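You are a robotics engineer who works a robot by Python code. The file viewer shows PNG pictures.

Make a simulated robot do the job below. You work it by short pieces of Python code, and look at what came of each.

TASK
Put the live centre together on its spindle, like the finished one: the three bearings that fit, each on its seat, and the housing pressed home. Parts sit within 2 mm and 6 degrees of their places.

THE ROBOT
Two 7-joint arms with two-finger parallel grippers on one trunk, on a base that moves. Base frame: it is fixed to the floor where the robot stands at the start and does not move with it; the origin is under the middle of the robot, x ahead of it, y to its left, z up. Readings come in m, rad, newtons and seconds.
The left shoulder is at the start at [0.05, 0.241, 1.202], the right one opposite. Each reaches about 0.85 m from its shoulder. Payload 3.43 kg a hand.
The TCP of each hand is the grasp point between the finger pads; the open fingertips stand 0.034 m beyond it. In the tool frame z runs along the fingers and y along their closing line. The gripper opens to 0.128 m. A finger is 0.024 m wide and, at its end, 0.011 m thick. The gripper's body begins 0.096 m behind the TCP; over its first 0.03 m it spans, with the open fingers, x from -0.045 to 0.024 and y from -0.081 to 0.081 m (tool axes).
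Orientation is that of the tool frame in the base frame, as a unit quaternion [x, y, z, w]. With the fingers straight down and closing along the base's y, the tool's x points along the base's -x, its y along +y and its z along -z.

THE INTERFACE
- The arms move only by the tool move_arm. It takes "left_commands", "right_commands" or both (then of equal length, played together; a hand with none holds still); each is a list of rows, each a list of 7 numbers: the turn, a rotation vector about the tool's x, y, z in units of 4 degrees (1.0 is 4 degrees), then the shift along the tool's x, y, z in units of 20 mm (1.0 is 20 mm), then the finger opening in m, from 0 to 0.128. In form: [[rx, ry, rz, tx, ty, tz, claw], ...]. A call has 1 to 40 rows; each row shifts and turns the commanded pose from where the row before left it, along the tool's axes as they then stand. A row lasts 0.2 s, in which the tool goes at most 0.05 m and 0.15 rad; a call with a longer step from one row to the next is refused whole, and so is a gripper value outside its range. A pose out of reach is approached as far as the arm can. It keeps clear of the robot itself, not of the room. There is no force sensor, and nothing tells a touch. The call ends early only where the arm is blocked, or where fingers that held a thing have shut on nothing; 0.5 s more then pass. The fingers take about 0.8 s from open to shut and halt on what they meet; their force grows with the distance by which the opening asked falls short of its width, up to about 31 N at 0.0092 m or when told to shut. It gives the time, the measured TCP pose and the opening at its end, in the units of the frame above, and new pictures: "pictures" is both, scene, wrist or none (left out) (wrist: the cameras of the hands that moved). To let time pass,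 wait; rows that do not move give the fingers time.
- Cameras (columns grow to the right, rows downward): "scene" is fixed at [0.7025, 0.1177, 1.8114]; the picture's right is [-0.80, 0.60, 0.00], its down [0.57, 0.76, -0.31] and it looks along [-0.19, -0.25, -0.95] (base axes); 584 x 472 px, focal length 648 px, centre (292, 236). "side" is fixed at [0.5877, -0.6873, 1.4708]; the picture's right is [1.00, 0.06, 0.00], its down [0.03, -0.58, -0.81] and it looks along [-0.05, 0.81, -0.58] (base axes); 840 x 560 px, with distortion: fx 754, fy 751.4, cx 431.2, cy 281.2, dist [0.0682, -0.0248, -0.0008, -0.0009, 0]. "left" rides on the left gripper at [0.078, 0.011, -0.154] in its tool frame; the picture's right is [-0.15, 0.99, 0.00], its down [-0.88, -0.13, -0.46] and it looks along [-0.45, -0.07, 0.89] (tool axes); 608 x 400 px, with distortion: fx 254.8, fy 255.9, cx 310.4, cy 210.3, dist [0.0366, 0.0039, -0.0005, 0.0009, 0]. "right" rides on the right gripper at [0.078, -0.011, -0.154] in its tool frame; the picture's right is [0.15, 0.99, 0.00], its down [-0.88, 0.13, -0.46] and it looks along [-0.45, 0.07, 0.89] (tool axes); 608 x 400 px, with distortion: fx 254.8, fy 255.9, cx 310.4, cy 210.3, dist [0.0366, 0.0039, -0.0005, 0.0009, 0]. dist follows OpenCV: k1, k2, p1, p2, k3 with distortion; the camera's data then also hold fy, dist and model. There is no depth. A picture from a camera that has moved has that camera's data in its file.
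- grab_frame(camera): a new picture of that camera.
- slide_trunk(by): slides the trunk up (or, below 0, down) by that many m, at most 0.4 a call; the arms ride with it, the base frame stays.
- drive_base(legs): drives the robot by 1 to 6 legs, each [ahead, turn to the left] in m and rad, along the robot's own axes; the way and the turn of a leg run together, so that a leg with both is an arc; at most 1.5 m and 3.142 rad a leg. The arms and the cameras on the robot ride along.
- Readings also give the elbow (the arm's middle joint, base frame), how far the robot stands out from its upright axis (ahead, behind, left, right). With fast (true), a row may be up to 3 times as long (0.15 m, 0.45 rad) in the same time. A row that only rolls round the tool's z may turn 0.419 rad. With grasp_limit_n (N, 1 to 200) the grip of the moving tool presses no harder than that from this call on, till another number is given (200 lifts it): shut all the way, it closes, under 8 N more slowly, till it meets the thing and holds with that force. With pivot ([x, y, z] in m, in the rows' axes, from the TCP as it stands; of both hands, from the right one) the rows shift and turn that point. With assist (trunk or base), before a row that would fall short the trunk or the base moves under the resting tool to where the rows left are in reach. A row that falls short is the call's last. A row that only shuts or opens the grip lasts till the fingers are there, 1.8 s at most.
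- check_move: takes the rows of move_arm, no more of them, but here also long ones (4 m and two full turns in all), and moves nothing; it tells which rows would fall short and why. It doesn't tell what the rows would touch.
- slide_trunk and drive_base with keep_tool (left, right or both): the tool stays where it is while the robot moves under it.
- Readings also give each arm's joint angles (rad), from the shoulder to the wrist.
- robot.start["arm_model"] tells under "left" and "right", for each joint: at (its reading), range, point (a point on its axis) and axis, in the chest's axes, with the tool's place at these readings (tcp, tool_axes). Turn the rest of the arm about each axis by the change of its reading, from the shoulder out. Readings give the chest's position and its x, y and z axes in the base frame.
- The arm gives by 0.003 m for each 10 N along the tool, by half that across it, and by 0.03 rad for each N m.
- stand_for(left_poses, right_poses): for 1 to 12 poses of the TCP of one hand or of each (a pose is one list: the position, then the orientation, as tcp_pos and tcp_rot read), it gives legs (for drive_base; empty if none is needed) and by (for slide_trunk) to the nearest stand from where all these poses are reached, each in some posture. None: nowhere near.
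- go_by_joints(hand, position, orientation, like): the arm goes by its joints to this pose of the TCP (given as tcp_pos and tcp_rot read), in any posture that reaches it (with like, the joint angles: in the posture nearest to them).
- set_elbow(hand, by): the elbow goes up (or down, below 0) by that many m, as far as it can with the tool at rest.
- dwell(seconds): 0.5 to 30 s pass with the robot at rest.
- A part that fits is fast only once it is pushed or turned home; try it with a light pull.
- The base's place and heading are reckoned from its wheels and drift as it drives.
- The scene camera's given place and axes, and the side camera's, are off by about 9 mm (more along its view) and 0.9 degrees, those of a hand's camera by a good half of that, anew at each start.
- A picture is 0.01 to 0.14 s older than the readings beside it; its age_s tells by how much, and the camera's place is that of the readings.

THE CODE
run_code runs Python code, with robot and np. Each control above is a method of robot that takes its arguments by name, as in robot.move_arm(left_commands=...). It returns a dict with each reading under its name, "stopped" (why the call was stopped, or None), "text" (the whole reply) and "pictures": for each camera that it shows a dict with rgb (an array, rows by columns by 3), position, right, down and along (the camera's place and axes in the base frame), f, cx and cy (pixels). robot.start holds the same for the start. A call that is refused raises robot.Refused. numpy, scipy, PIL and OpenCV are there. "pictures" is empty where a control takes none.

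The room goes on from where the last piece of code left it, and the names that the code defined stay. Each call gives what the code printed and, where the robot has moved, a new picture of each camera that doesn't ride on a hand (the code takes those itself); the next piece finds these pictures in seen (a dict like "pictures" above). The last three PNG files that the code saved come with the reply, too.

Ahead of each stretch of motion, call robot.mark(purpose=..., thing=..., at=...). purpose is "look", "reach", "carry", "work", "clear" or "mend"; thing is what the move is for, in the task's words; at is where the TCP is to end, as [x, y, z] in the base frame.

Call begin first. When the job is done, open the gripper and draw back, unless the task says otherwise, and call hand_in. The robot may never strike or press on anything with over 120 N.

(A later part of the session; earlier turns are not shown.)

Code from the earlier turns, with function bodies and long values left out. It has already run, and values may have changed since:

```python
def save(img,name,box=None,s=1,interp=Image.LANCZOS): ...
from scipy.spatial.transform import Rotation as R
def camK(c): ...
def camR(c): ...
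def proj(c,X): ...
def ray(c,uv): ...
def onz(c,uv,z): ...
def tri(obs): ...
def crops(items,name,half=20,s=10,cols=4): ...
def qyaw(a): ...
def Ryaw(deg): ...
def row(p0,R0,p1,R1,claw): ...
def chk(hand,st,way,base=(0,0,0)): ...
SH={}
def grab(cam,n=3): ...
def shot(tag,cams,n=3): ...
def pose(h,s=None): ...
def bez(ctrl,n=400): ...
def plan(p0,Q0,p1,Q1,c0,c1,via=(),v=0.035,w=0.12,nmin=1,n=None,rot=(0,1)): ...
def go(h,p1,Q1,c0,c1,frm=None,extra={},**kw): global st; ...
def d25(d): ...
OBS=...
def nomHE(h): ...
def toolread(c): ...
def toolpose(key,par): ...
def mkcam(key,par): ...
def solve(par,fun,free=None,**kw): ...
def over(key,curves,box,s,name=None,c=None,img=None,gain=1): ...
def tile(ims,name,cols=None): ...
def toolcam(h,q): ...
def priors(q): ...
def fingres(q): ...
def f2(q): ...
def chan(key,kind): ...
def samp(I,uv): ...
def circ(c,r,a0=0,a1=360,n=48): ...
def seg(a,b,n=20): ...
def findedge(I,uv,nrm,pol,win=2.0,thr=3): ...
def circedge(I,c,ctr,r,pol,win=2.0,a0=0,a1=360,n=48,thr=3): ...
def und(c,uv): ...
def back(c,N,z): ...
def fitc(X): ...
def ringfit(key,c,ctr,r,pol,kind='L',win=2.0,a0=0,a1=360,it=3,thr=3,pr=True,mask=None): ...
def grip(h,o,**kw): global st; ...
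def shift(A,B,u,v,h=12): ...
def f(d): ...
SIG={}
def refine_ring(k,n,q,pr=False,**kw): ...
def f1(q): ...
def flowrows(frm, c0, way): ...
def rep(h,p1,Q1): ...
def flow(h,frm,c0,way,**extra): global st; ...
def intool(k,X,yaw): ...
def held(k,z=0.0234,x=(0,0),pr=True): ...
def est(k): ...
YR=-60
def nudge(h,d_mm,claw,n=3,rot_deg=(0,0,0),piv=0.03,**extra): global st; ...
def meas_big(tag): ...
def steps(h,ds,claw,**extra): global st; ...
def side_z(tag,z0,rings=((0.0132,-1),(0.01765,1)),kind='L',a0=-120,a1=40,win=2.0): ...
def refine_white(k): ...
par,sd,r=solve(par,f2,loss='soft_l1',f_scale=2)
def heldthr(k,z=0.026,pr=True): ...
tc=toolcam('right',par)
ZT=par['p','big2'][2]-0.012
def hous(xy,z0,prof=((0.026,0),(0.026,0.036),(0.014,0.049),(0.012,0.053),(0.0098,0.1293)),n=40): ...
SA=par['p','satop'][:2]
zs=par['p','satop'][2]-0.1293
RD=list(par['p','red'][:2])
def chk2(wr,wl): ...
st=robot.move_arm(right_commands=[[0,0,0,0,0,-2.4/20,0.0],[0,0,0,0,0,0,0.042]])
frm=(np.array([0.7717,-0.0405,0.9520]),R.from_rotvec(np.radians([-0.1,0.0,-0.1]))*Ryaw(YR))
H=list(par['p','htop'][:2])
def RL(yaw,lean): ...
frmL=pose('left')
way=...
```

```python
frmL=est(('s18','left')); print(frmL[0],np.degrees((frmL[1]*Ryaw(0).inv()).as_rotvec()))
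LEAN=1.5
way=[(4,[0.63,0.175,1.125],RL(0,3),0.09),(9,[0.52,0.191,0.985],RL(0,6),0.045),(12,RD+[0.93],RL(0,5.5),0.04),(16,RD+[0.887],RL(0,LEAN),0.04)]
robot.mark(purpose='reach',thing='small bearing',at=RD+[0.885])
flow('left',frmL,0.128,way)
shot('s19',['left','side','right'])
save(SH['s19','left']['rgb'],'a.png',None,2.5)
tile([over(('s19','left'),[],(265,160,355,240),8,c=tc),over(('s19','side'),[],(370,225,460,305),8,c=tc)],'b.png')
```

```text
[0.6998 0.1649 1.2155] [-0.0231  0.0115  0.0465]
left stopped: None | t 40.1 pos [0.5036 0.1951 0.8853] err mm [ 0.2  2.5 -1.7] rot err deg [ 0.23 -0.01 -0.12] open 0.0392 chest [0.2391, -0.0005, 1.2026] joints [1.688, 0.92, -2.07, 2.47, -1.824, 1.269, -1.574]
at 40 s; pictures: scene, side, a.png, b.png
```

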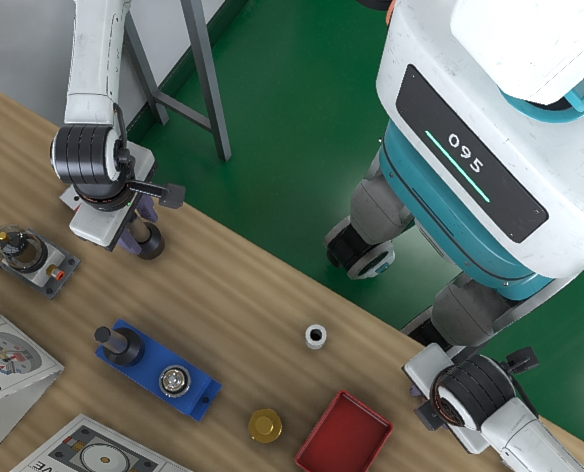

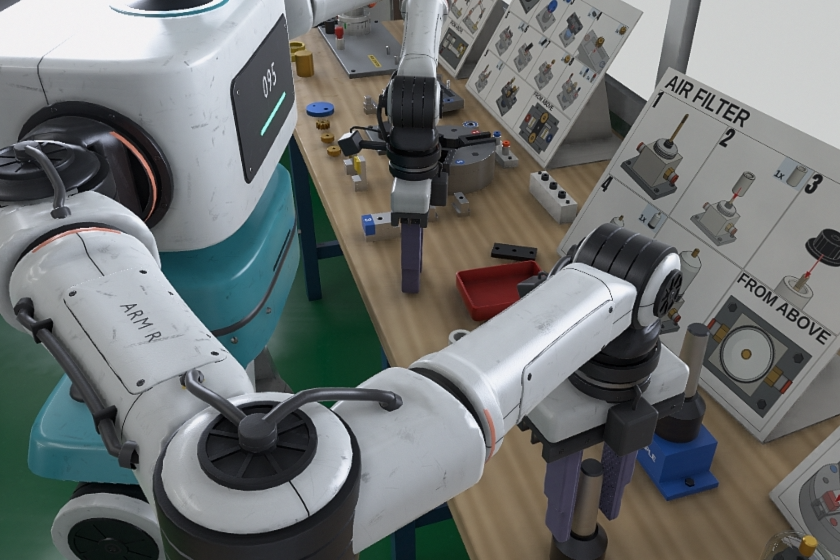

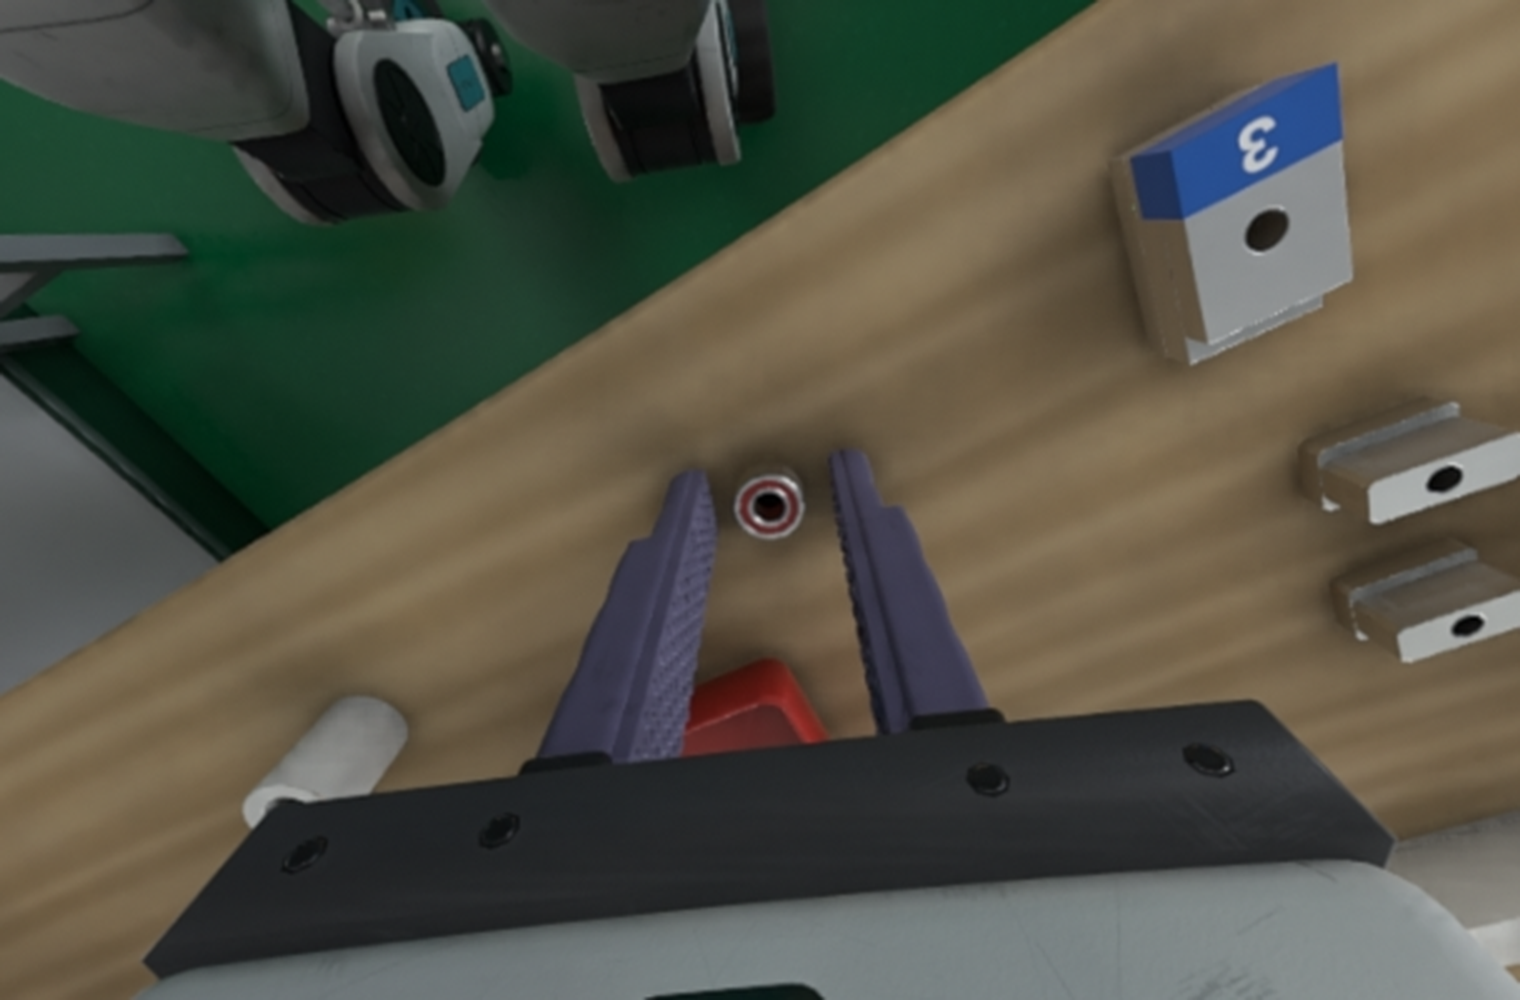

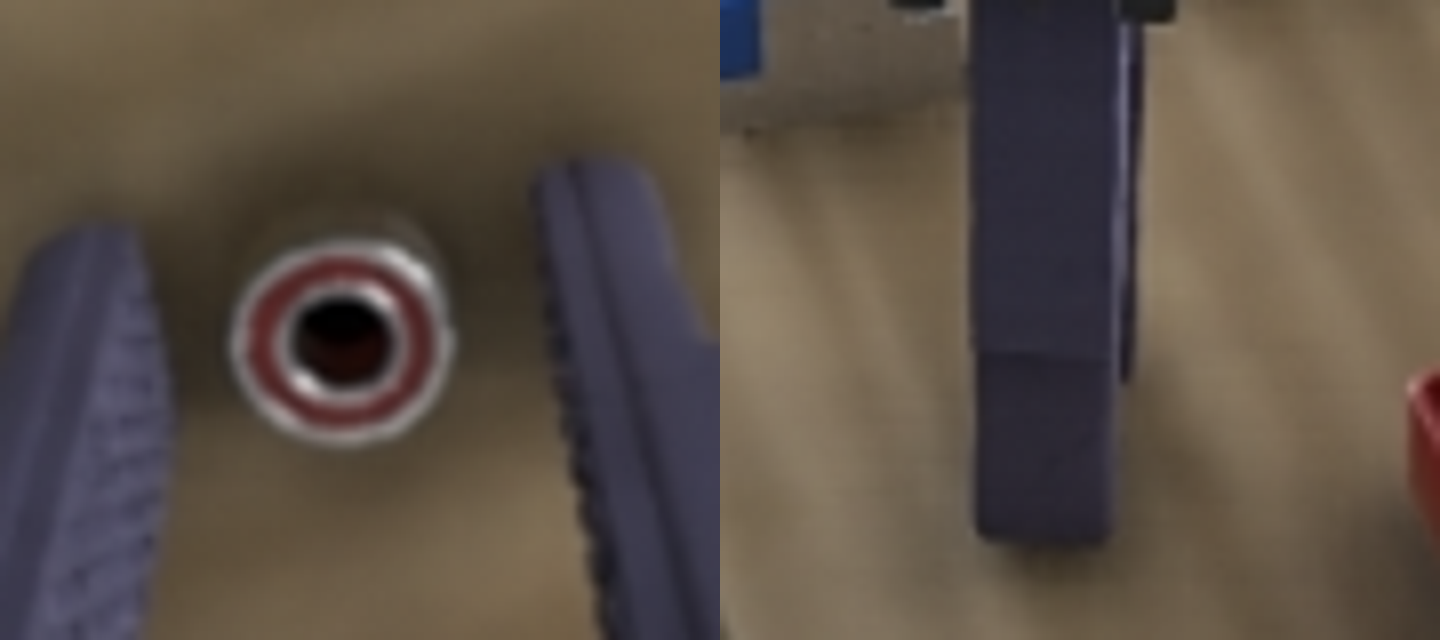

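```python
par.pop(('v',('s15','right')),None)
k=('s19','left'); par['v',k]=np.zeros(6)
OBS[k]=d25(dict(red=(769,507),j3=(1266.5,230),white=(285,812))); SIG[k,'white']=1.5
k2=('s18','right'); par['v',k2]=np.zeros(6); OBS[k2]=d25(dict(htop=(752.5,633.5),j1=(684,725.5)))
k3=('s18','left'); par['v',k3]=np.zeros(6); OBS[k3]={}
par,sd,r=solve(par,f2,loss='soft_l1',f_scale=2) if OBS.pop(k3) is not None else None
par.pop(('v',k3))
def refine_red(k):
    c=mkcam(k,par); X=par['p','red']; cs=[ringfit(k,c,X,0.007,-1,'G',win=1.3,pr=False),ringfit(k,c,X,0.0094,1,'G',win=1.3,pr=False)]
    uv=proj(c,np.mean([a[0] for a in cs],0))[0]; print(k,'red',np.round(uv-OBS[k]['red'],2),[round(a[1]*1e3,2) for a in cs]); OBS[k]['red']=tuple(uv); SIG[k,'red']=0.15
def refine_hole(k,n,r0):
    c=mkcam(k,par); a=ringfit(k,c,par['p',n],r0,1,pr=False); uv=proj(c,a[0])[0]; print(k,n,np.round(uv-OBS[k][n],2),round(a[1]*1e3,2)); OBS[k][n]=tuple(uv); SIG[k,n]=0.15
for kk in [k,('s0','scene'),('s0','side')]: refine_red(kk)
for kk in OBS:
    for n in('j3','j1'):
        if n in OBS[kk]: refine_hole(kk,n,0.0045)
par,sd,r=solve(par,f2,loss='soft_l1',f_scale=2); print(r.cost,len(r.fun))
p,Q=toolpose(k,par); print(p,np.degrees((Q*Ryaw(0).inv()).as_rotvec()),Q.inv().apply(par['p','red']-p)*1e3, est(k)[0])
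for n in('big3','big2','red','fl','stop','htop','satop'): print(n,par['p',n]*1e3,sd['p',n])
print(par['he','left'],sd['he','left'])
ringfit(k,mkcam(k,par),par['p','red'],0.005,1,'G'); ringfit(k,mkcam(k,par),par['p','red'],0.011,-1,'B');
ringfit(('s13','right'),mkcam(('s13','right'),par),par['p','thr'],0.0075,1,'L'); ringfit(('s3','right'),mkcam(('s3','right'),par),par['p','big'],0.010,1,'L');
```

```text
('s19', 'left') red [0.23 0.25] [np.float64(6.87), np.float64(9.15)]
('s0', 'scene') red [0.18 0.23] [np.float64(7.01), np.float64(9.18)]
('s0', 'side') red [ 0.11 -0.25] [np.float64(7.1), np.float64(9.44)]
('s1', 'left') j1 [0.3  0.31] 3.58
('s0', 'left') j3 [0.46 0.31] 3.89
('s0', 'left') j1 [0.11 0.02] 3.84
('s0', 'right') j3 [0.5  0.61] 3.26
('s0', 'scene') j3 [ 1.44 -0.06] 4.23
('s0', 'scene') j1 [0.11 0.28] 3.98
('s0', 'side') j3 [0.25 0.15] 3.85
('s19', 'left') j3 [0.08 0.21] 4.34
('s18', 'right') j1 [-0.06  0.17] 3.74
142.5531677653375 424
[0.504  0.1935 0.8851] [ 0.2144  1.4939 -0.0364] [-0.0617 -0.5572 23.7584] [0.5035 0.1937 0.8849]
big3 [771.5749 -39.9055 916.0599] [0.3386 0.3167 0.6614]
big2 [712.2761 -57.0607 861.3605] [0.2961 0.2598 0.6295]
red [503.4001 193.0216 861.3623] [0.402  0.4102 0.7048]
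fl [770.9814 -39.9031 903.2023] [0.3204 0.2669 0.626 ]
stop [770.9825 -39.8962 937.0896] [0.3295 0.2783 0.6614]
htop [ 693.546  -248.245   978.4797] [0.3872 0.4147 0.6879]
satop [ 801.1015 -118.5964 1028.7954] [0.4433 0.4615 0.7161]
[ 0.0082  0.0012 -0.0043 -0.0012 -0.0024 -0.0011] [0.4599 0.3553 0.5731 1.4298 1.7221 1.3321]
('s19', 'left') G 1 ctr mm [503.32 193.11 861.36] r 4.91 n 48 mad 0.08
('s19', 'left') B -1 ctr mm [503.49 193.05 861.36] r 11.04 n 48 mad 0.09
('s13', 'right') L 1 ctr mm [664.16  -8.84 858.45] r 7.33 n 48 mad 0.11
('s3', 'right') L 1 ctr mm [619.41 -85.18 861.37] r 9.81 n 48 mad 0.11
at 40 s; pictures: none, as the robot has not moved
```

```python
grip('left',0.0,grasp_limit_n=14)
shot('s20',['left'])
def heldred(k,z=0.02376,pr=True):
    # work in a frame that is level when the hand has the lean it had at the grasp
    c=dict(toolcam('left',par)); Mx=(Ryaw(0).inv()*RL(0,LEAN)).as_matrix()
    for a in('position','right','down','along'): c[a]=Mx@c[a]
    x0=Mx@np.array([0,0,z]); a=ringfit(k,c,x0,0.0069,-1,'G',win=1.5,pr=False); b=ringfit(k,c,a[0],0.00915,1,'G',win=1.3,pr=False)
    m=Mx.T@((a[0]+b[0])/2)
    if pr: print(k,'in tool',np.round(m*1e3,2),'r',round((a[1]+b[1])*500,3))
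    return m
hb=heldred(('s20','left'))
assert 0.019<st['left_opening']<0.023 and abs(hb[0])<0.003
AX=par['p','fl'][:2].copy(); QL=RL(0,LEAN)
T=list(AX-QL.apply(hb)[:2]); print(T)
frm=toolpose(('s19','left'),par)
way=[(3,[0.508,0.19,0.925],RL(0,5),0),(7,[0.60,0.11,0.985],RL(0,3.5),0),(12,[0.745,-0.017,0.996],QL,0),(15,[T[0]-0.001,T[1]+0.001,0.99],QL,0),(19,T+[0.9775],QL,0)]
print(flowrows(frm,0,way)[1])
robot.mark(purpose='carry',thing='small bearing',at=T+[0.961])
flow('left',frm,0,way)
shot('s21',['left','side','scene']); hb=heldred(('s21','left'))
save(SH['s21','left']['rgb'],'a.png',None,2.5)
tile([over(('s21','left'),[],(270,150,350,235),12,c=tc)],'b.png')
```

```text
stopped None t 41.9 [0.5035 0.1951 0.8853] 0.0212
('s20', 'left') in tool [-0.4   0.17 23.75] r 7.964
[np.float64(0.7712012766909798), np.float64(-0.040070681541700626)]
[[ 0.5045  0.1931  0.8923 -0.0269  0.      0.0072  0.0159]
 [ 0.5059  0.1918  0.9084 -0.0094  0.      0.0162  0.0295]
 [ 0.508   0.19    0.925   0.      0.      0.0168  0.0159]
 [ 0.519   0.1805  0.9415 -0.      0.      0.022   0.0028]
 [ 0.5424  0.1601  0.9601 -0.      0.      0.0362  0.0069]
 [ 0.5717  0.1346  0.976  -0.      0.      0.0419  0.0086]
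 [ 0.6     0.11    0.985  -0.      0.      0.0386  0.0079]
 [ 0.6294  0.0843  0.9887 -0.      0.      0.0393  0.0079]
 [ 0.6635  0.0545  0.9917 -0.      0.      0.0453  0.0092]
 [ 0.6973  0.0249  0.994  -0.      0.      0.045   0.0087]
 [ 0.726  -0.0004  0.9955 -0.      0.      0.0383  0.0065]
 [ 0.745  -0.017   0.996   0.      0.      0.0252  0.0026]
 [ 0.757  -0.0275  0.995   0.      0.      0.0159  0.    ]
 [ 0.7662 -0.0355  0.9926  0.      0.      0.0125  0.    ]
 [ 0.7702 -0.0391  0.99    0.      0.      0.0059  0.    ]
 [ 0.7706 -0.0395  0.9867  0.      0.      0.0034  0.    ]
 [ 0.771  -0.0398  0.9825  0.      0.      0.0042  0.    ]
 [ 0.7711 -0.04    0.979   0.      0.      0.0036  0.    ]
 [ 0.7712 -0.0401  0.9775  0.      0.      0.0015  0.    ]]
left stopped: None | t 46.0 pos [ 0.77   -0.0391  0.9784] err mm [-1.2  1.   0.9] rot err deg [-0.23 -0.01 -0.23] open 0.0212 chest [0.239, -0.0004, 1.2024] joints [1.7, -0.068, -1.772, 0.946, -1.319, 1.491, -2.155]
('s21', 'left') in tool [-0.39  0.15 23.75] r 7.971
at 46 s; pictures: scene, side, a.png, b.png
```

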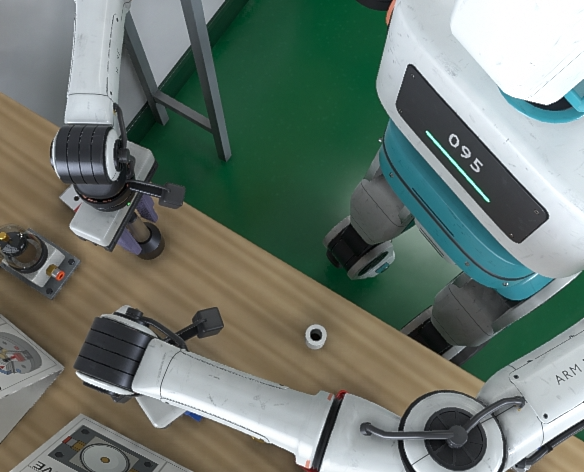

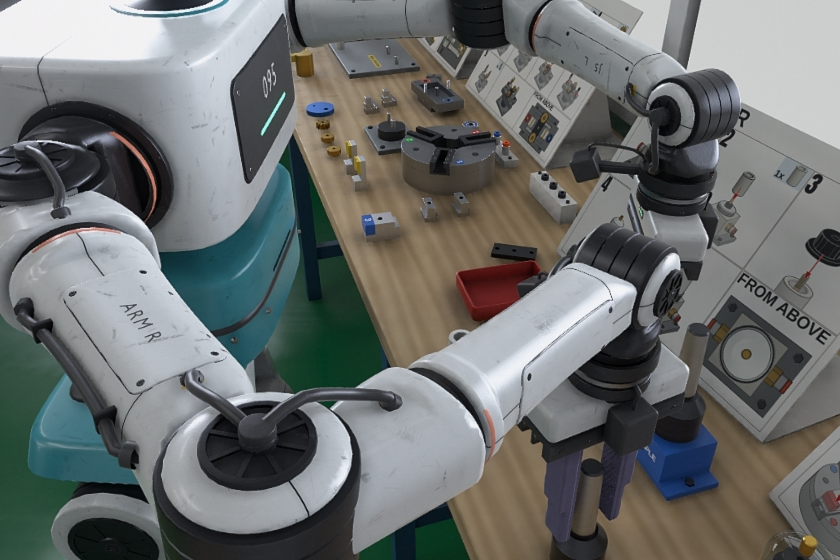

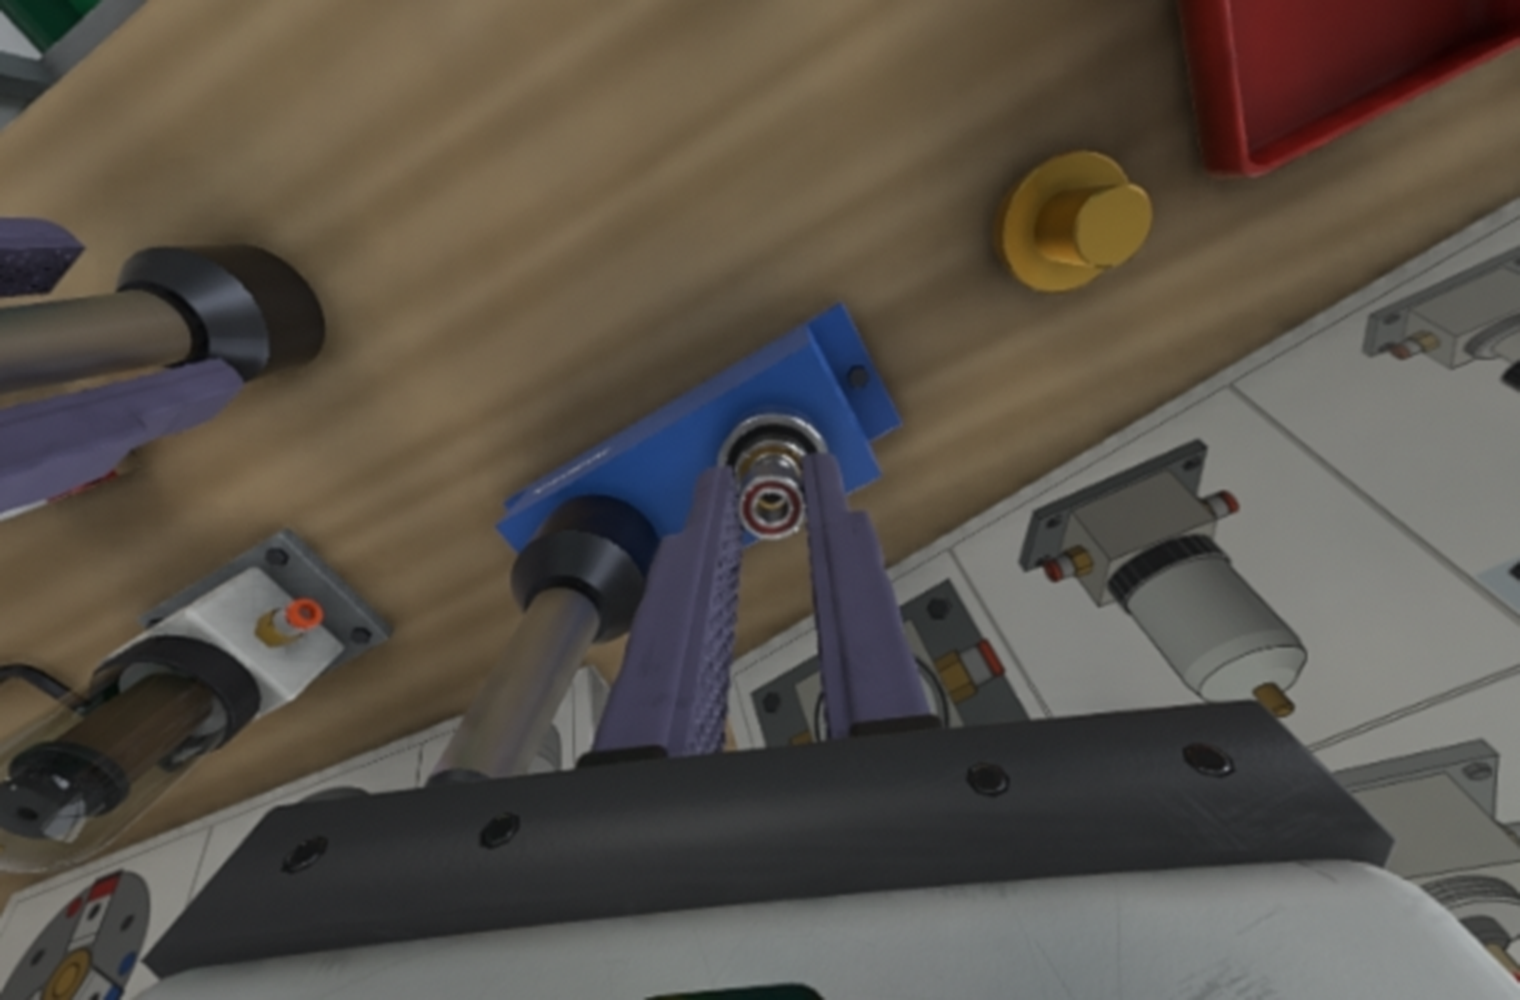

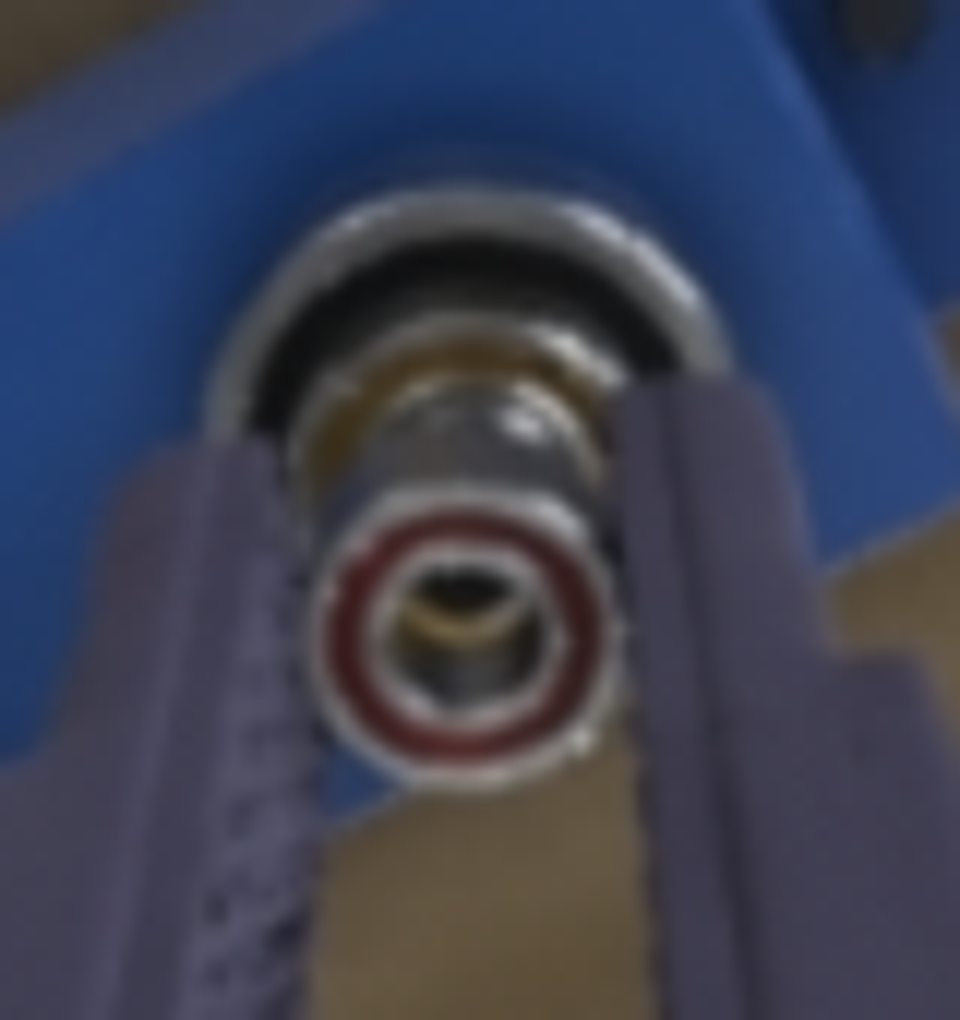

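```python
from scipy.spatial import ConvexHull
k=('s21','left'); par['v',k]=np.zeros(6)
OBS[k]=d25(dict(c1=(809,336),c2=(882,474),f1=(841,302),f2=(903,425),bolt=(857,377)))
par,sd,r=solve(par,f2,[('v',k)],loss='soft_l1',f_scale=2)
par['fx',0]=np.array([np.radians(20.85)*0.1,-0.030,0.030,0.0325,-0.1165,0.0495,-0.1335,0.8982,0.8535])
par['eb',0]=np.zeros(4); CI=dict(left=0,right=1,scene=2,side=3)
def fxpt(q,u,v,z):
    a=q['fx',0][0]*10; o=q['p','fl']; return np.array([o[0]+u*np.cos(a)-v*np.sin(a),o[1]+u*np.sin(a)+v*np.cos(a),z])
def fxboxes(q):
    _,a,b,e1,e2,g1,g2,zt,zf=q['fx',0]; z0=q['p','big2'][2]-0.012
    return [np.array([fxpt(q,u,v,z) for u in(a,b) for v in vs for z in zs]) for vs,zs in(((e1,e2),(zf,zt)),((g1,g2),(z0,zf)))]
BE=[(0,2),(1,3),(4,6),(5,7),(0,4),(1,5),(2,6),(3,7),(0,1),(2,3),(4,5),(6,7)]
LN={}; RG={}
def fxedges(k,q,win=2.0):
    c=mkcam(k,q); Bx=fxboxes(q); I=chan(k,'blue'); Hh,Ww=I.shape; M=camR(c); out=[]
    Y=[(b-c['position'])@M.T for b in Bx]; hull=[ConvexHull(y[:,:2]/y[:,2:]).equations for y in Y]
    for bi,b in enumerate(Bx):
        for i,j in BE:
            n=max(4,int(np.linalg.norm(b[i]-b[j])/0.003)); X=seg(b[i],b[j],n+2)[1:-1]
            uv=proj(c,X); t=proj(c,X+(b[j]-b[i])*1e-3)-uv; nr=np.c_[t[:,1],-t[:,0]]; nr/=np.linalg.norm(nr,axis=1)[:,None]
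            inim=(uv[:,0]>5)&(uv[:,0]<Ww-5)&(uv[:,1]>5)&(uv[:,1]<Hh-5)
            if inim.sum()<3: continue
            uv,nr=uv[inim],nr[inim]
            for sg in(1,-1):
                No=und(c,uv+sg*0.3*nr); outside=np.all([(No@h.T).max(1)>0 for h in hull],0)
                good=outside&(samp(I,uv+sg*3.5*nr)<-12)&(samp(I,uv-sg*3*nr)>30)
                if good.sum()<3: continue
                p,ok=findedge(I,uv[good],sg*nr[good],-1,win,8)
                if ok.sum()>=3:
                    N=und(c,p[ok]); l=np.cross(Y[bi][i],Y[bi][j]); s=np.sign(No[good][0]@l)
                    out.append((bi,i,j,s,N,p[ok]))
    LN[k]=out; return out
def addring(k,n,r0,pol,kind='L',a0=0,a1=360,win=1.5,sig=0.12,q=None):
    q=q or par; c=mkcam(k,q); p,ok=circedge(chan(k,kind),c,q['p',n],r0,pol,win,a0,a1,n=24); RG[k,n,r0]=(und(c,p[ok]),sig); return ok.sum()
def edgeres(q,keys=None,det=False):
    r=[]; Bx=fxboxes(q); cams={}
    def C(k):
        if k not in cams: cams[k]=mkcam(k,q)
        return cams[k]
    for k,ls in LN.items():
        if keys and k not in keys: continue
        c=C(k); M=np.array([c['right'],c['down'],c['along']]); Y=[(b-c['position'])@M.T for b in Bx]
        for bi,i,j,s,N,_ in ls:
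            l=np.cross(Y[bi][i],Y[bi][j]); d=s*(N@l)/np.hypot(l[0],l[1])*c['f']-q['eb',0][CI[k[1]]]*1e3
            r.append(d/(0.15*np.sqrt(max(len(N),6)/1.5)))
            if det: print(k,bi,i,j,len(N),'%.2f %.2f'%(np.median(d),d.std()))
    for (k,n,r0),(N,sig) in RG.items():
        if keys and k not in keys: continue
        c=C(k); X,t=back(c,N,q['p',n][2]); d=(np.linalg.norm((X-q['p',n])[:,:2],axis=1)-r0)*c['f']/t
        r.append(d/(sig*np.sqrt(len(N)/2)))
        if det: print(k,n,r0,len(N),'%.2f %.2f'%(np.median(d),d.std()))
    return r
par['p','big4']=par['p','big3'].copy(); par['p','thr2']=np.r_[AX,par['p','big3'][2]+0.009]
fx0=par['fx',0].copy()
def f3(q):
    z=lambda n:q['p',n][2]
    return np.concatenate([f2(q)]+edgeres(q)+[q['eb',0]/0.0003,(q['fx',0]-fx0)/0.005,[(z('big4')-z('big3'))/5e-5,(z('thr2')-z('big4')-0.009)/1e-4]])
for kk in OBS:
    for n in('c1','c2','f1','f2','bolt'):
        if n in OBS[kk]: SIG[kk,n]=0.8
VK=[('s0','scene'),('s0','side'),('s1','left'),('s1','right'),('s2','right'),('s3','right'),('s5','right'),('s6','right'),('s9','right'),('s13','right'),('s18','right'),('s21','left')]
import time
for it in range(2):
    t0=time.time()
    for kk in VK: fxedges(kk,par,2.5)
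    for kk in[('s18','scene')]:
        addring(kk,'big4',0.0176,1); addring(kk,'thr2',0.0095,-1,'B',win=1.2,sig=0.25); addring(kk,'thr2',0.012,1,'B',win=1.2,sig=0.25)
    addring(k,'big4',0.0176,1,a0=105,a1=260); addring(k,'thr2',0.0095,-1,'B',a0=120,a1=240,sig=0.25); addring(k,'thr2',0.012,1,'B',a0=115,a1=260,sig=0.25)
    par,sd,r=solve(par,f3,loss='soft_l1',f_scale=1.5,max_nfev=8); print(r.cost,len(r.fun),time.time()-t0)
edgeres(par,[k,('s18','scene'),('s9','right'),('s5','right')],True)
print(par['fx',0]*1e3,sd['fx',0],par['eb',0]*1e3)
for n in('big3','big4','thr2','big2','red','fl','stop','htop','satop'): print(n,par['p',n]*1e3)
p19,Q19=toolpose(('s19','left'),par); zr=Q19.inv().apply(par['p','red']-p19)[2]; hb=heldred(k,zr)
p,Q=toolpose(k,par); Xr=p+Q.apply(hb); print('tcp',p,est(k)[0],np.degrees((Q*Q19.inv()).as_rotvec()),'red top rel tip',(Xr-par['p','stop'])*1e3)
over(k,[circ(par['p','big4'],.0176),circ(par['p','thr2'],.0095),circ(par['p','thr2'],.012),circ(par['p','stop'],.005,n=20),circ(Xr-[0,0,0.012],.011)],(270,150,350,235),12,'b.png')
```

```text
322.3560215389224 2068 13.90232229232788
289.2998391919558 2111 16.85387659072876
('s5', 'right') 0 1 3 16 0.29 0.37
('s5', 'right') 0 5 7 27 0.21 0.15
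('s5', 'right') 0 0 1 13 0.22 0.04
('s5', 'right') 0 4 5 13 0.18 0.09
('s5', 'right') 1 1 3 5 0.10 0.05
('s5', 'right') 1 5 7 5 -0.03 0.09
('s5', 'right') 1 0 4 19 0.06 0.10
('s5', 'right') 1 0 1 4 -0.55 0.02
('s5', 'right') 1 4 5 4 -0.54 0.02
('s9', 'right') 0 1 3 12 0.15 0.07
('s9', 'right') 0 5 7 27 0.12 0.09
('s9', 'right') 0 0 1 13 0.19 0.05
('s9', 'right') 0 4 5 13 0.09 0.05
('s9', 'right') 1 1 3 5 0.16 0.04
('s9', 'right') 1 5 7 5 0.09 0.05
('s9', 'right') 1 0 4 19 0.06 0.20
('s9', 'right') 1 0 1 4 -0.37 0.02
('s9', 'right') 1 4 5 4 -0.16 0.02
('s21', 'left') 0 5 7 7 0.08 0.13
('s21', 'left') 0 3 7 5 0.06 0.03
('s21', 'left') 0 2 3 5 -0.22 0.61
('s21', 'left') 0 4 5 13 -0.30 0.05
('s21', 'left') 1 0 2 59 0.29 0.20
('s21', 'left') 1 5 7 5 0.03 0.05
('s21', 'left') 1 0 4 19 0.26 0.05
('s21', 'left') 1 1 5 19 0.13 0.06
('s21', 'left') 1 0 1 4 -0.16 0.01
('s21', 'left') 1 2 3 4 -0.01 0.04
('s21', 'left') 1 4 5 3 0.21 0.02
('s18', 'scene') big4 0.0176 23 0.12 0.27
('s18', 'scene') thr2 0.0095 18 0.05 0.24
('s18', 'scene') thr2 0.012 24 -0.08 0.26
('s21', 'left') big4 0.0176 23 0.02 0.16
('s21', 'left') thr2 0.0095 24 0.02 0.12
('s21', 'left') thr2 0.012 24 0.11 0.34
[  37.3164  -29.681    29.7639   32.6359 -116.8243   49.4101 -133.5479  899.3012  857.0436] [0.1175 0.1178 0.1177 0.1072 0.1901 0.1264 0.2125 0.6348 0.6557] [-0.0031  0.1874  0.2387  0.0824]
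big3 [771.6983 -39.7977 916.2269]
big4 [771.6332 -40.0923 916.2277]
thr2 [771.1028 -39.8503 925.2155]
big2 [712.2471 -57.0342 861.752 ]
red [503.0972 193.1152 861.4422]
fl [771.0323 -39.8525 903.5646]
stop [771.0374 -39.8359 937.0757]
htop [ 693.4851 -248.0703  978.6121]
satop [ 801.3471 -118.3048 1029.1324]
('s21', 'left') in tool [-0.4   0.15 23.8 ] r 7.971
tcp [ 0.7701 -0.04    0.978 ] [ 0.7701 -0.0394  0.9789] [-0.5054 -0.076  -0.1711] red top rel tip [-1.1207 -0.1741 17.161 ]
at 46 s; pictures: b.png
```

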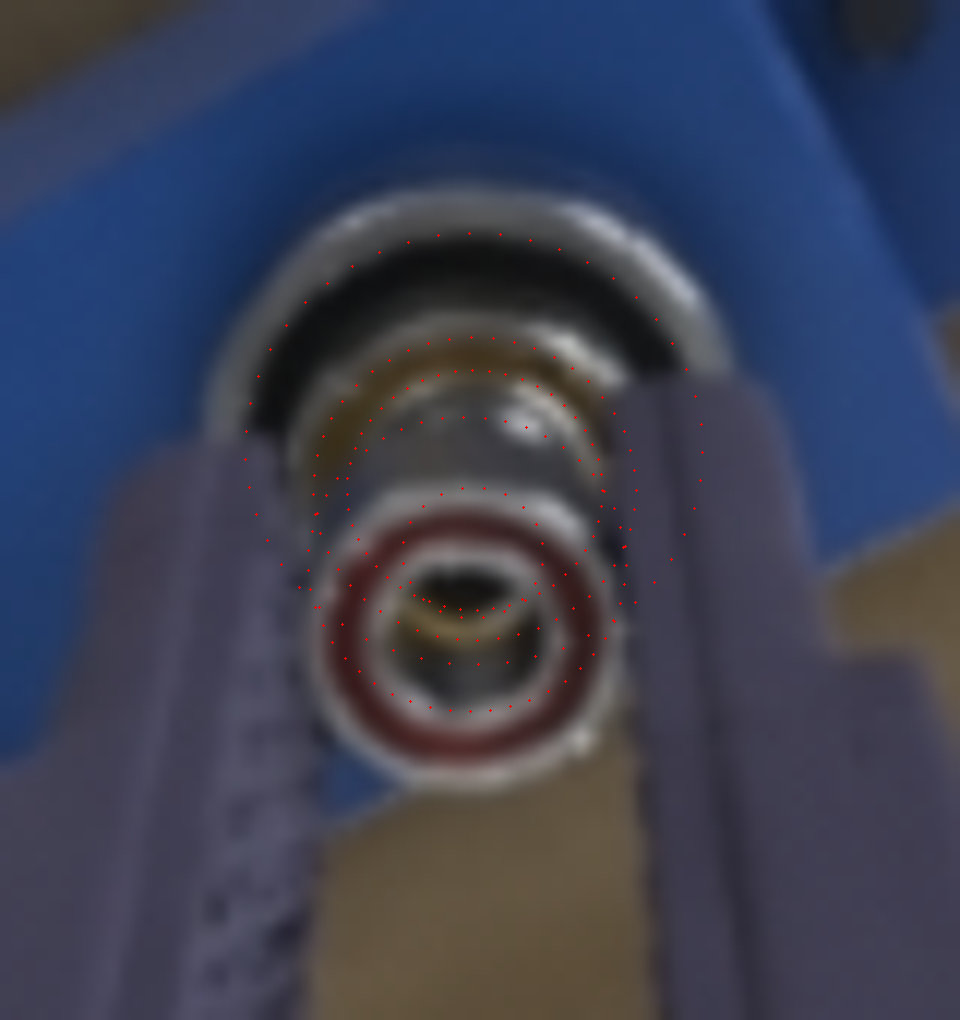

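```python
def locate(k,rings=()):
    q=dict(par); q['v',k]=np.zeros(6); p1,Q1=est(k)
    def f(w):
        p,Q=toolpose(k,w)
        return np.concatenate([(p-p1)/0.0008,(Q*Q1.inv()).as_rotvec()/0.0015]+edgeres(w,[k]))
    for it in range(3):
        fxedges(k,q,2.5 if it==0 else 1.5)
        for a in rings: addring(k,*a[0],**a[1],q=q)
        q,sd,r=solve(q,f,[('v',k)],loss='soft_l1',f_scale=1.5)
    LN.pop(k)
    for kk in [a for a in RG if a[0]==k]: RG.pop(kk)
    p,Q=toolpose(k,q); print(k,'tcp mm',np.round(p*1e3,2),'read',np.round(p1*1e3,1),'sd',np.round(sd['v',k][:3],2),'cost %.1f'%r.cost)
    return q,p,Q
LR=[(('big4',0.0176,1),dict(a0=110,a1=255))]
steps('left',[[0.6,0.15,-1.3],[0.35,0.05,-1.5],[0,0,-1.2]],0)
shot('s22',['left']); k=('s22','left')
q,p,Q=locate(k,LR); hb=heldred(k,zr); Xr=p+Q.apply(hb); print('red top rel tip',(Xr-par['p','stop'])*1e3,np.degrees((Q*Q19.inv()).as_rotvec()))
over(k,[circ(par['p','big4'],.0176),circ(par['p','thr2'],.012),circ(par['p','stop'],.005,n=20)],(270,150,350,235),10,'b.png',c=mkcam(k,q))
```

```text
left stopped: None | t 46.9 pos [ 0.7711 -0.0402  0.9742] err mm [ 0.1 -1.3 -0.2] rot err deg [0. 0. 0.] open 0.0212 chest [0.239, -0.0005, 1.2024] joints [1.693, -0.072, -1.775, 0.939, -1.323, 1.485, -2.161]
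('s22', 'left') tcp mm [771.25 -40.45 974.2 ] read [771.1 -40.3 975.4] sd [0.15 0.16 0.23] cost 13.9
('s22', 'left') in tool [-0.4   0.15 23.8 ] r 7.972
red top rel tip [ 0.0508 -0.581  13.3141] [-0.5073 -0.1335 -0.1818]
at 47 s; pictures: scene, side, b.png
```

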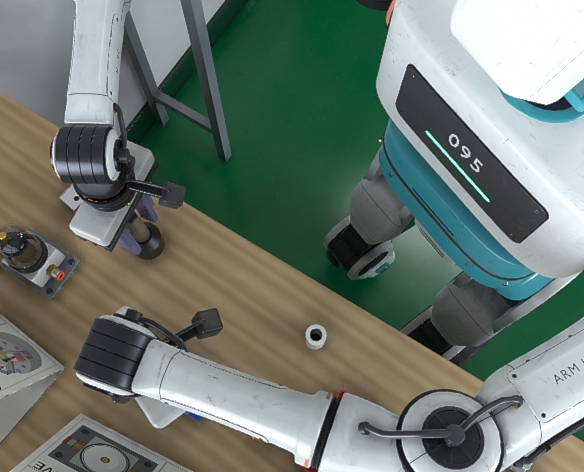

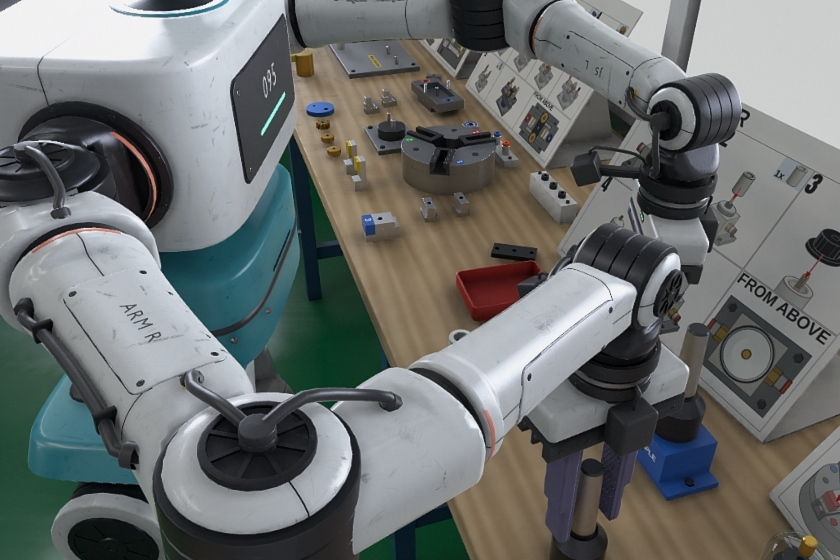

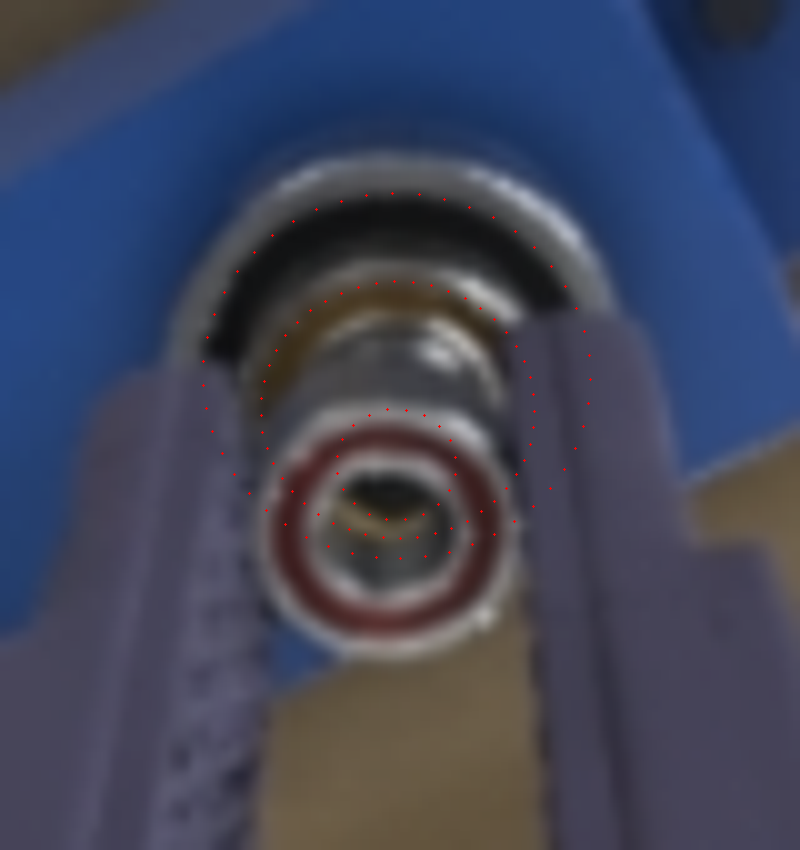

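```python
robot.mark(purpose='work',thing='small bearing',at=[0.7712,-0.04,0.961])
steps('left',[[-0.1,0.7,-0.8],[0,0.1,-1.8],[0,0,-2.2]],0)
shot('s23',['left']); k=('s23','left')
q,p,Q=locate(k,LR); hb2=heldred(k,zr); Xr=p+Q.apply(hb2); d=(Xr-par['p','stop'])*1e3; print('red top rel tip',d)
ims=[over(k,[],(270,160,350,240),9,c=tc)]
if d[2]<9.8 and abs(hb2[0]-hb[0])<0.0004:
    steps('left',[[0,0,-2.5],[0,0,-3.3],[0,0,-3],[0,0,-2]],0)
    shot('s24',['left']); k=('s24','left')
    q,p,Q=locate(k,[(('big4',0.0176,1),dict(a0=135,a1=230))]); hb2=heldred(k,zr); Xr=p+Q.apply(hb2); print('red top rel tip',(Xr-par['p','stop'])*1e3)
    ims.append(over(k,[],(270,160,350,240),9,c=tc))
tile(ims,'b.png')
```

```text
left stopped: None | t 47.9 pos [ 0.7711 -0.0391  0.9689] err mm [ 0.1  0.3 -0.5] rot err deg [-0.   -0.11  0.  ] open 0.0212 chest [0.2392, -0.0005, 1.2024] joints [1.684, -0.066, -1.778, 0.946, -1.33, 1.473, -2.157]
('s23', 'left') tcp mm [771.74 -39.83 968.47] read [771.4 -39.2 968.5] sd [0.15 0.15 0.22] cost 19.6
('s23', 'left') in tool [-0.42  0.14 23.8 ] r 7.975
red top rel tip [0.5311 0.0969 7.5863]
left stopped: None | t 48.9 pos [ 0.7721 -0.0401  0.96  ] err mm [ 1.  -1.   1.9] rot err deg [0. 0. 0.] open 0.0212 chest [0.2395, 0.0005, 1.2026] joints [1.669, -0.07, -1.785, 0.939, -1.337, 1.463, -2.159]
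('s24', 'left') tcp mm [771.79 -39.86 960.42] read [771.3 -39.7 961.3] sd [0.13 0.16 0.22] cost 19.5
('s24', 'left') in tool [-0.47  0.05 23.8 ] r 8.026
red top rel tip [ 0.5947 -0.0278 -0.456 ]
at 49 s; pictures: scene, side, b.png
```

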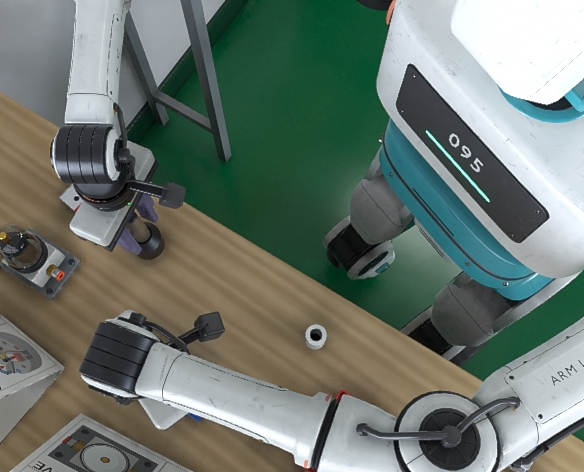

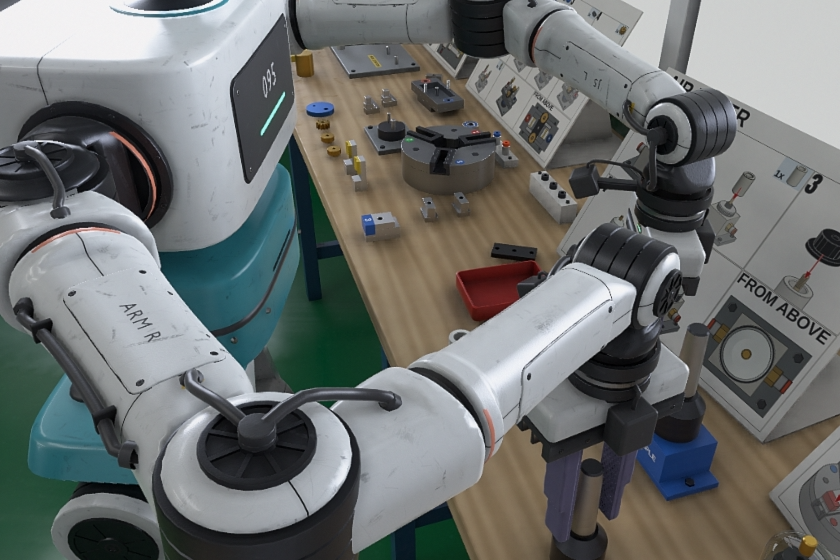

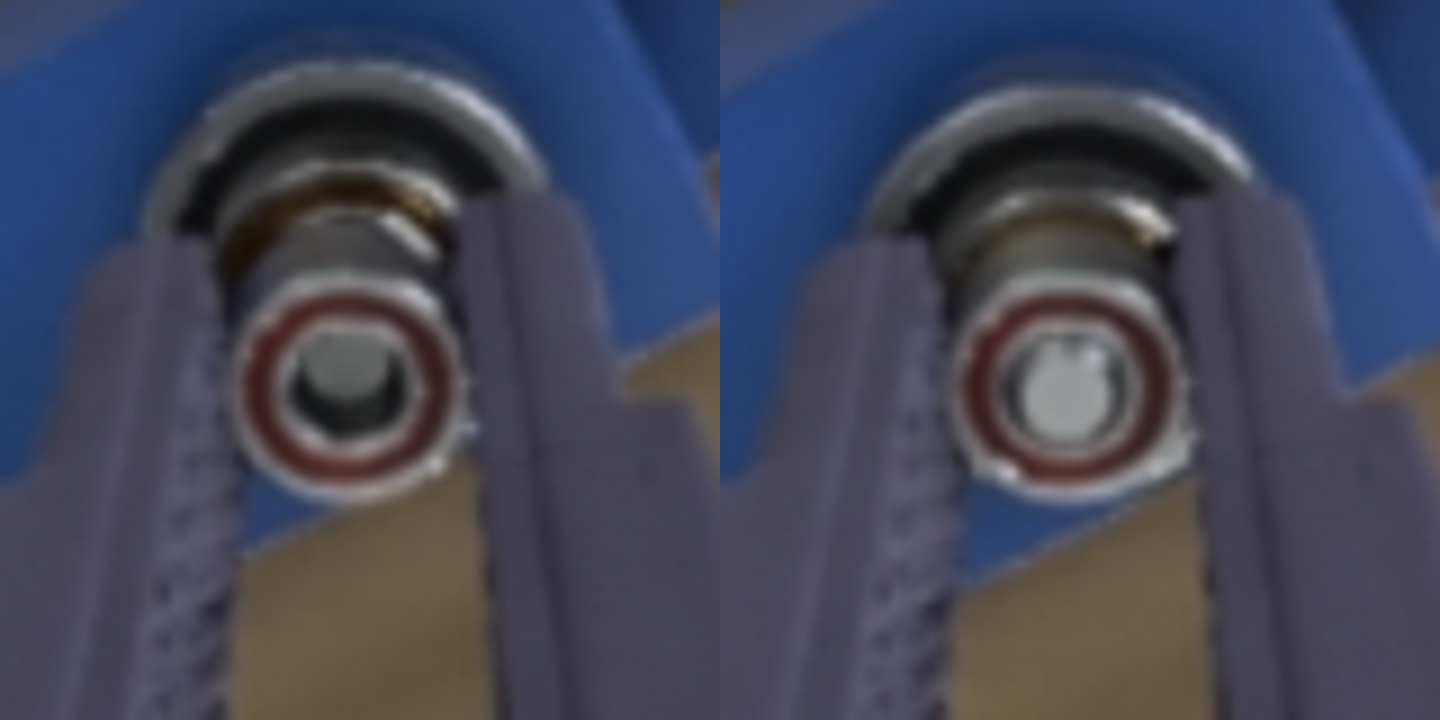

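```python
LP=[0.70,0.20,1.0]
robot.mark(purpose='clear',thing='small bearing',at=LP)
st=robot.move_arm(left_commands=[[0,0,0,0,0,-2.0/20,0.0],[0,0,0,0,0,0,0.04]]); rep('left',[0.7717,-0.0399,0.9605],QL)
frm=(np.array([0.7717,-0.0399,0.9607]),QL)
way=[(2,[0.771,-0.039,0.987],QL,0.04),(4,[0.76,0.0,1.0],QL,0.04),(11,LP,RL(0,0),0.04)]
print(flowrows(frm,0.04,way)[1][:,-2].max())
flow('left',frm,0.04,way)
shot('s25',['left','right','scene','side'])
save(SH['s25','left']['rgb'],'a.png',None,2.5)
tile([over(('s25','scene'),[],(141,346,211,416),7,c=tc),over(('s25','left'),[],(90,225,160,295),7,c=tc),over(('s25','right'),[],(255,135,355,275),5,c=tc)],'b.png')
```

```text
left stopped: None | t 49.8 pos [ 0.772  -0.0401  0.9598] err mm [ 0.3 -0.2 -0.7] rot err deg [-0.12 -0.12 -0.23] open 0.0403 chest [0.24, 0.0005, 1.2024] joints [1.669, -0.07, -1.785, 0.942, -1.337, 1.463, -2.157]
0.03983605731569938
left stopped: None | t 52.4 pos [0.7    0.2012 0.9993] err mm [ 0.   1.2 -0.7] rot err deg [ 0.   -0.11 -0.34] open 0.0403 chest [0.2399, 0.0006, 1.2027] joints [1.861, 0.761, -1.845, 1.794, -1.384, 1.454, -2.15]
at 52 s; pictures: scene, side, a.png, b.png
```

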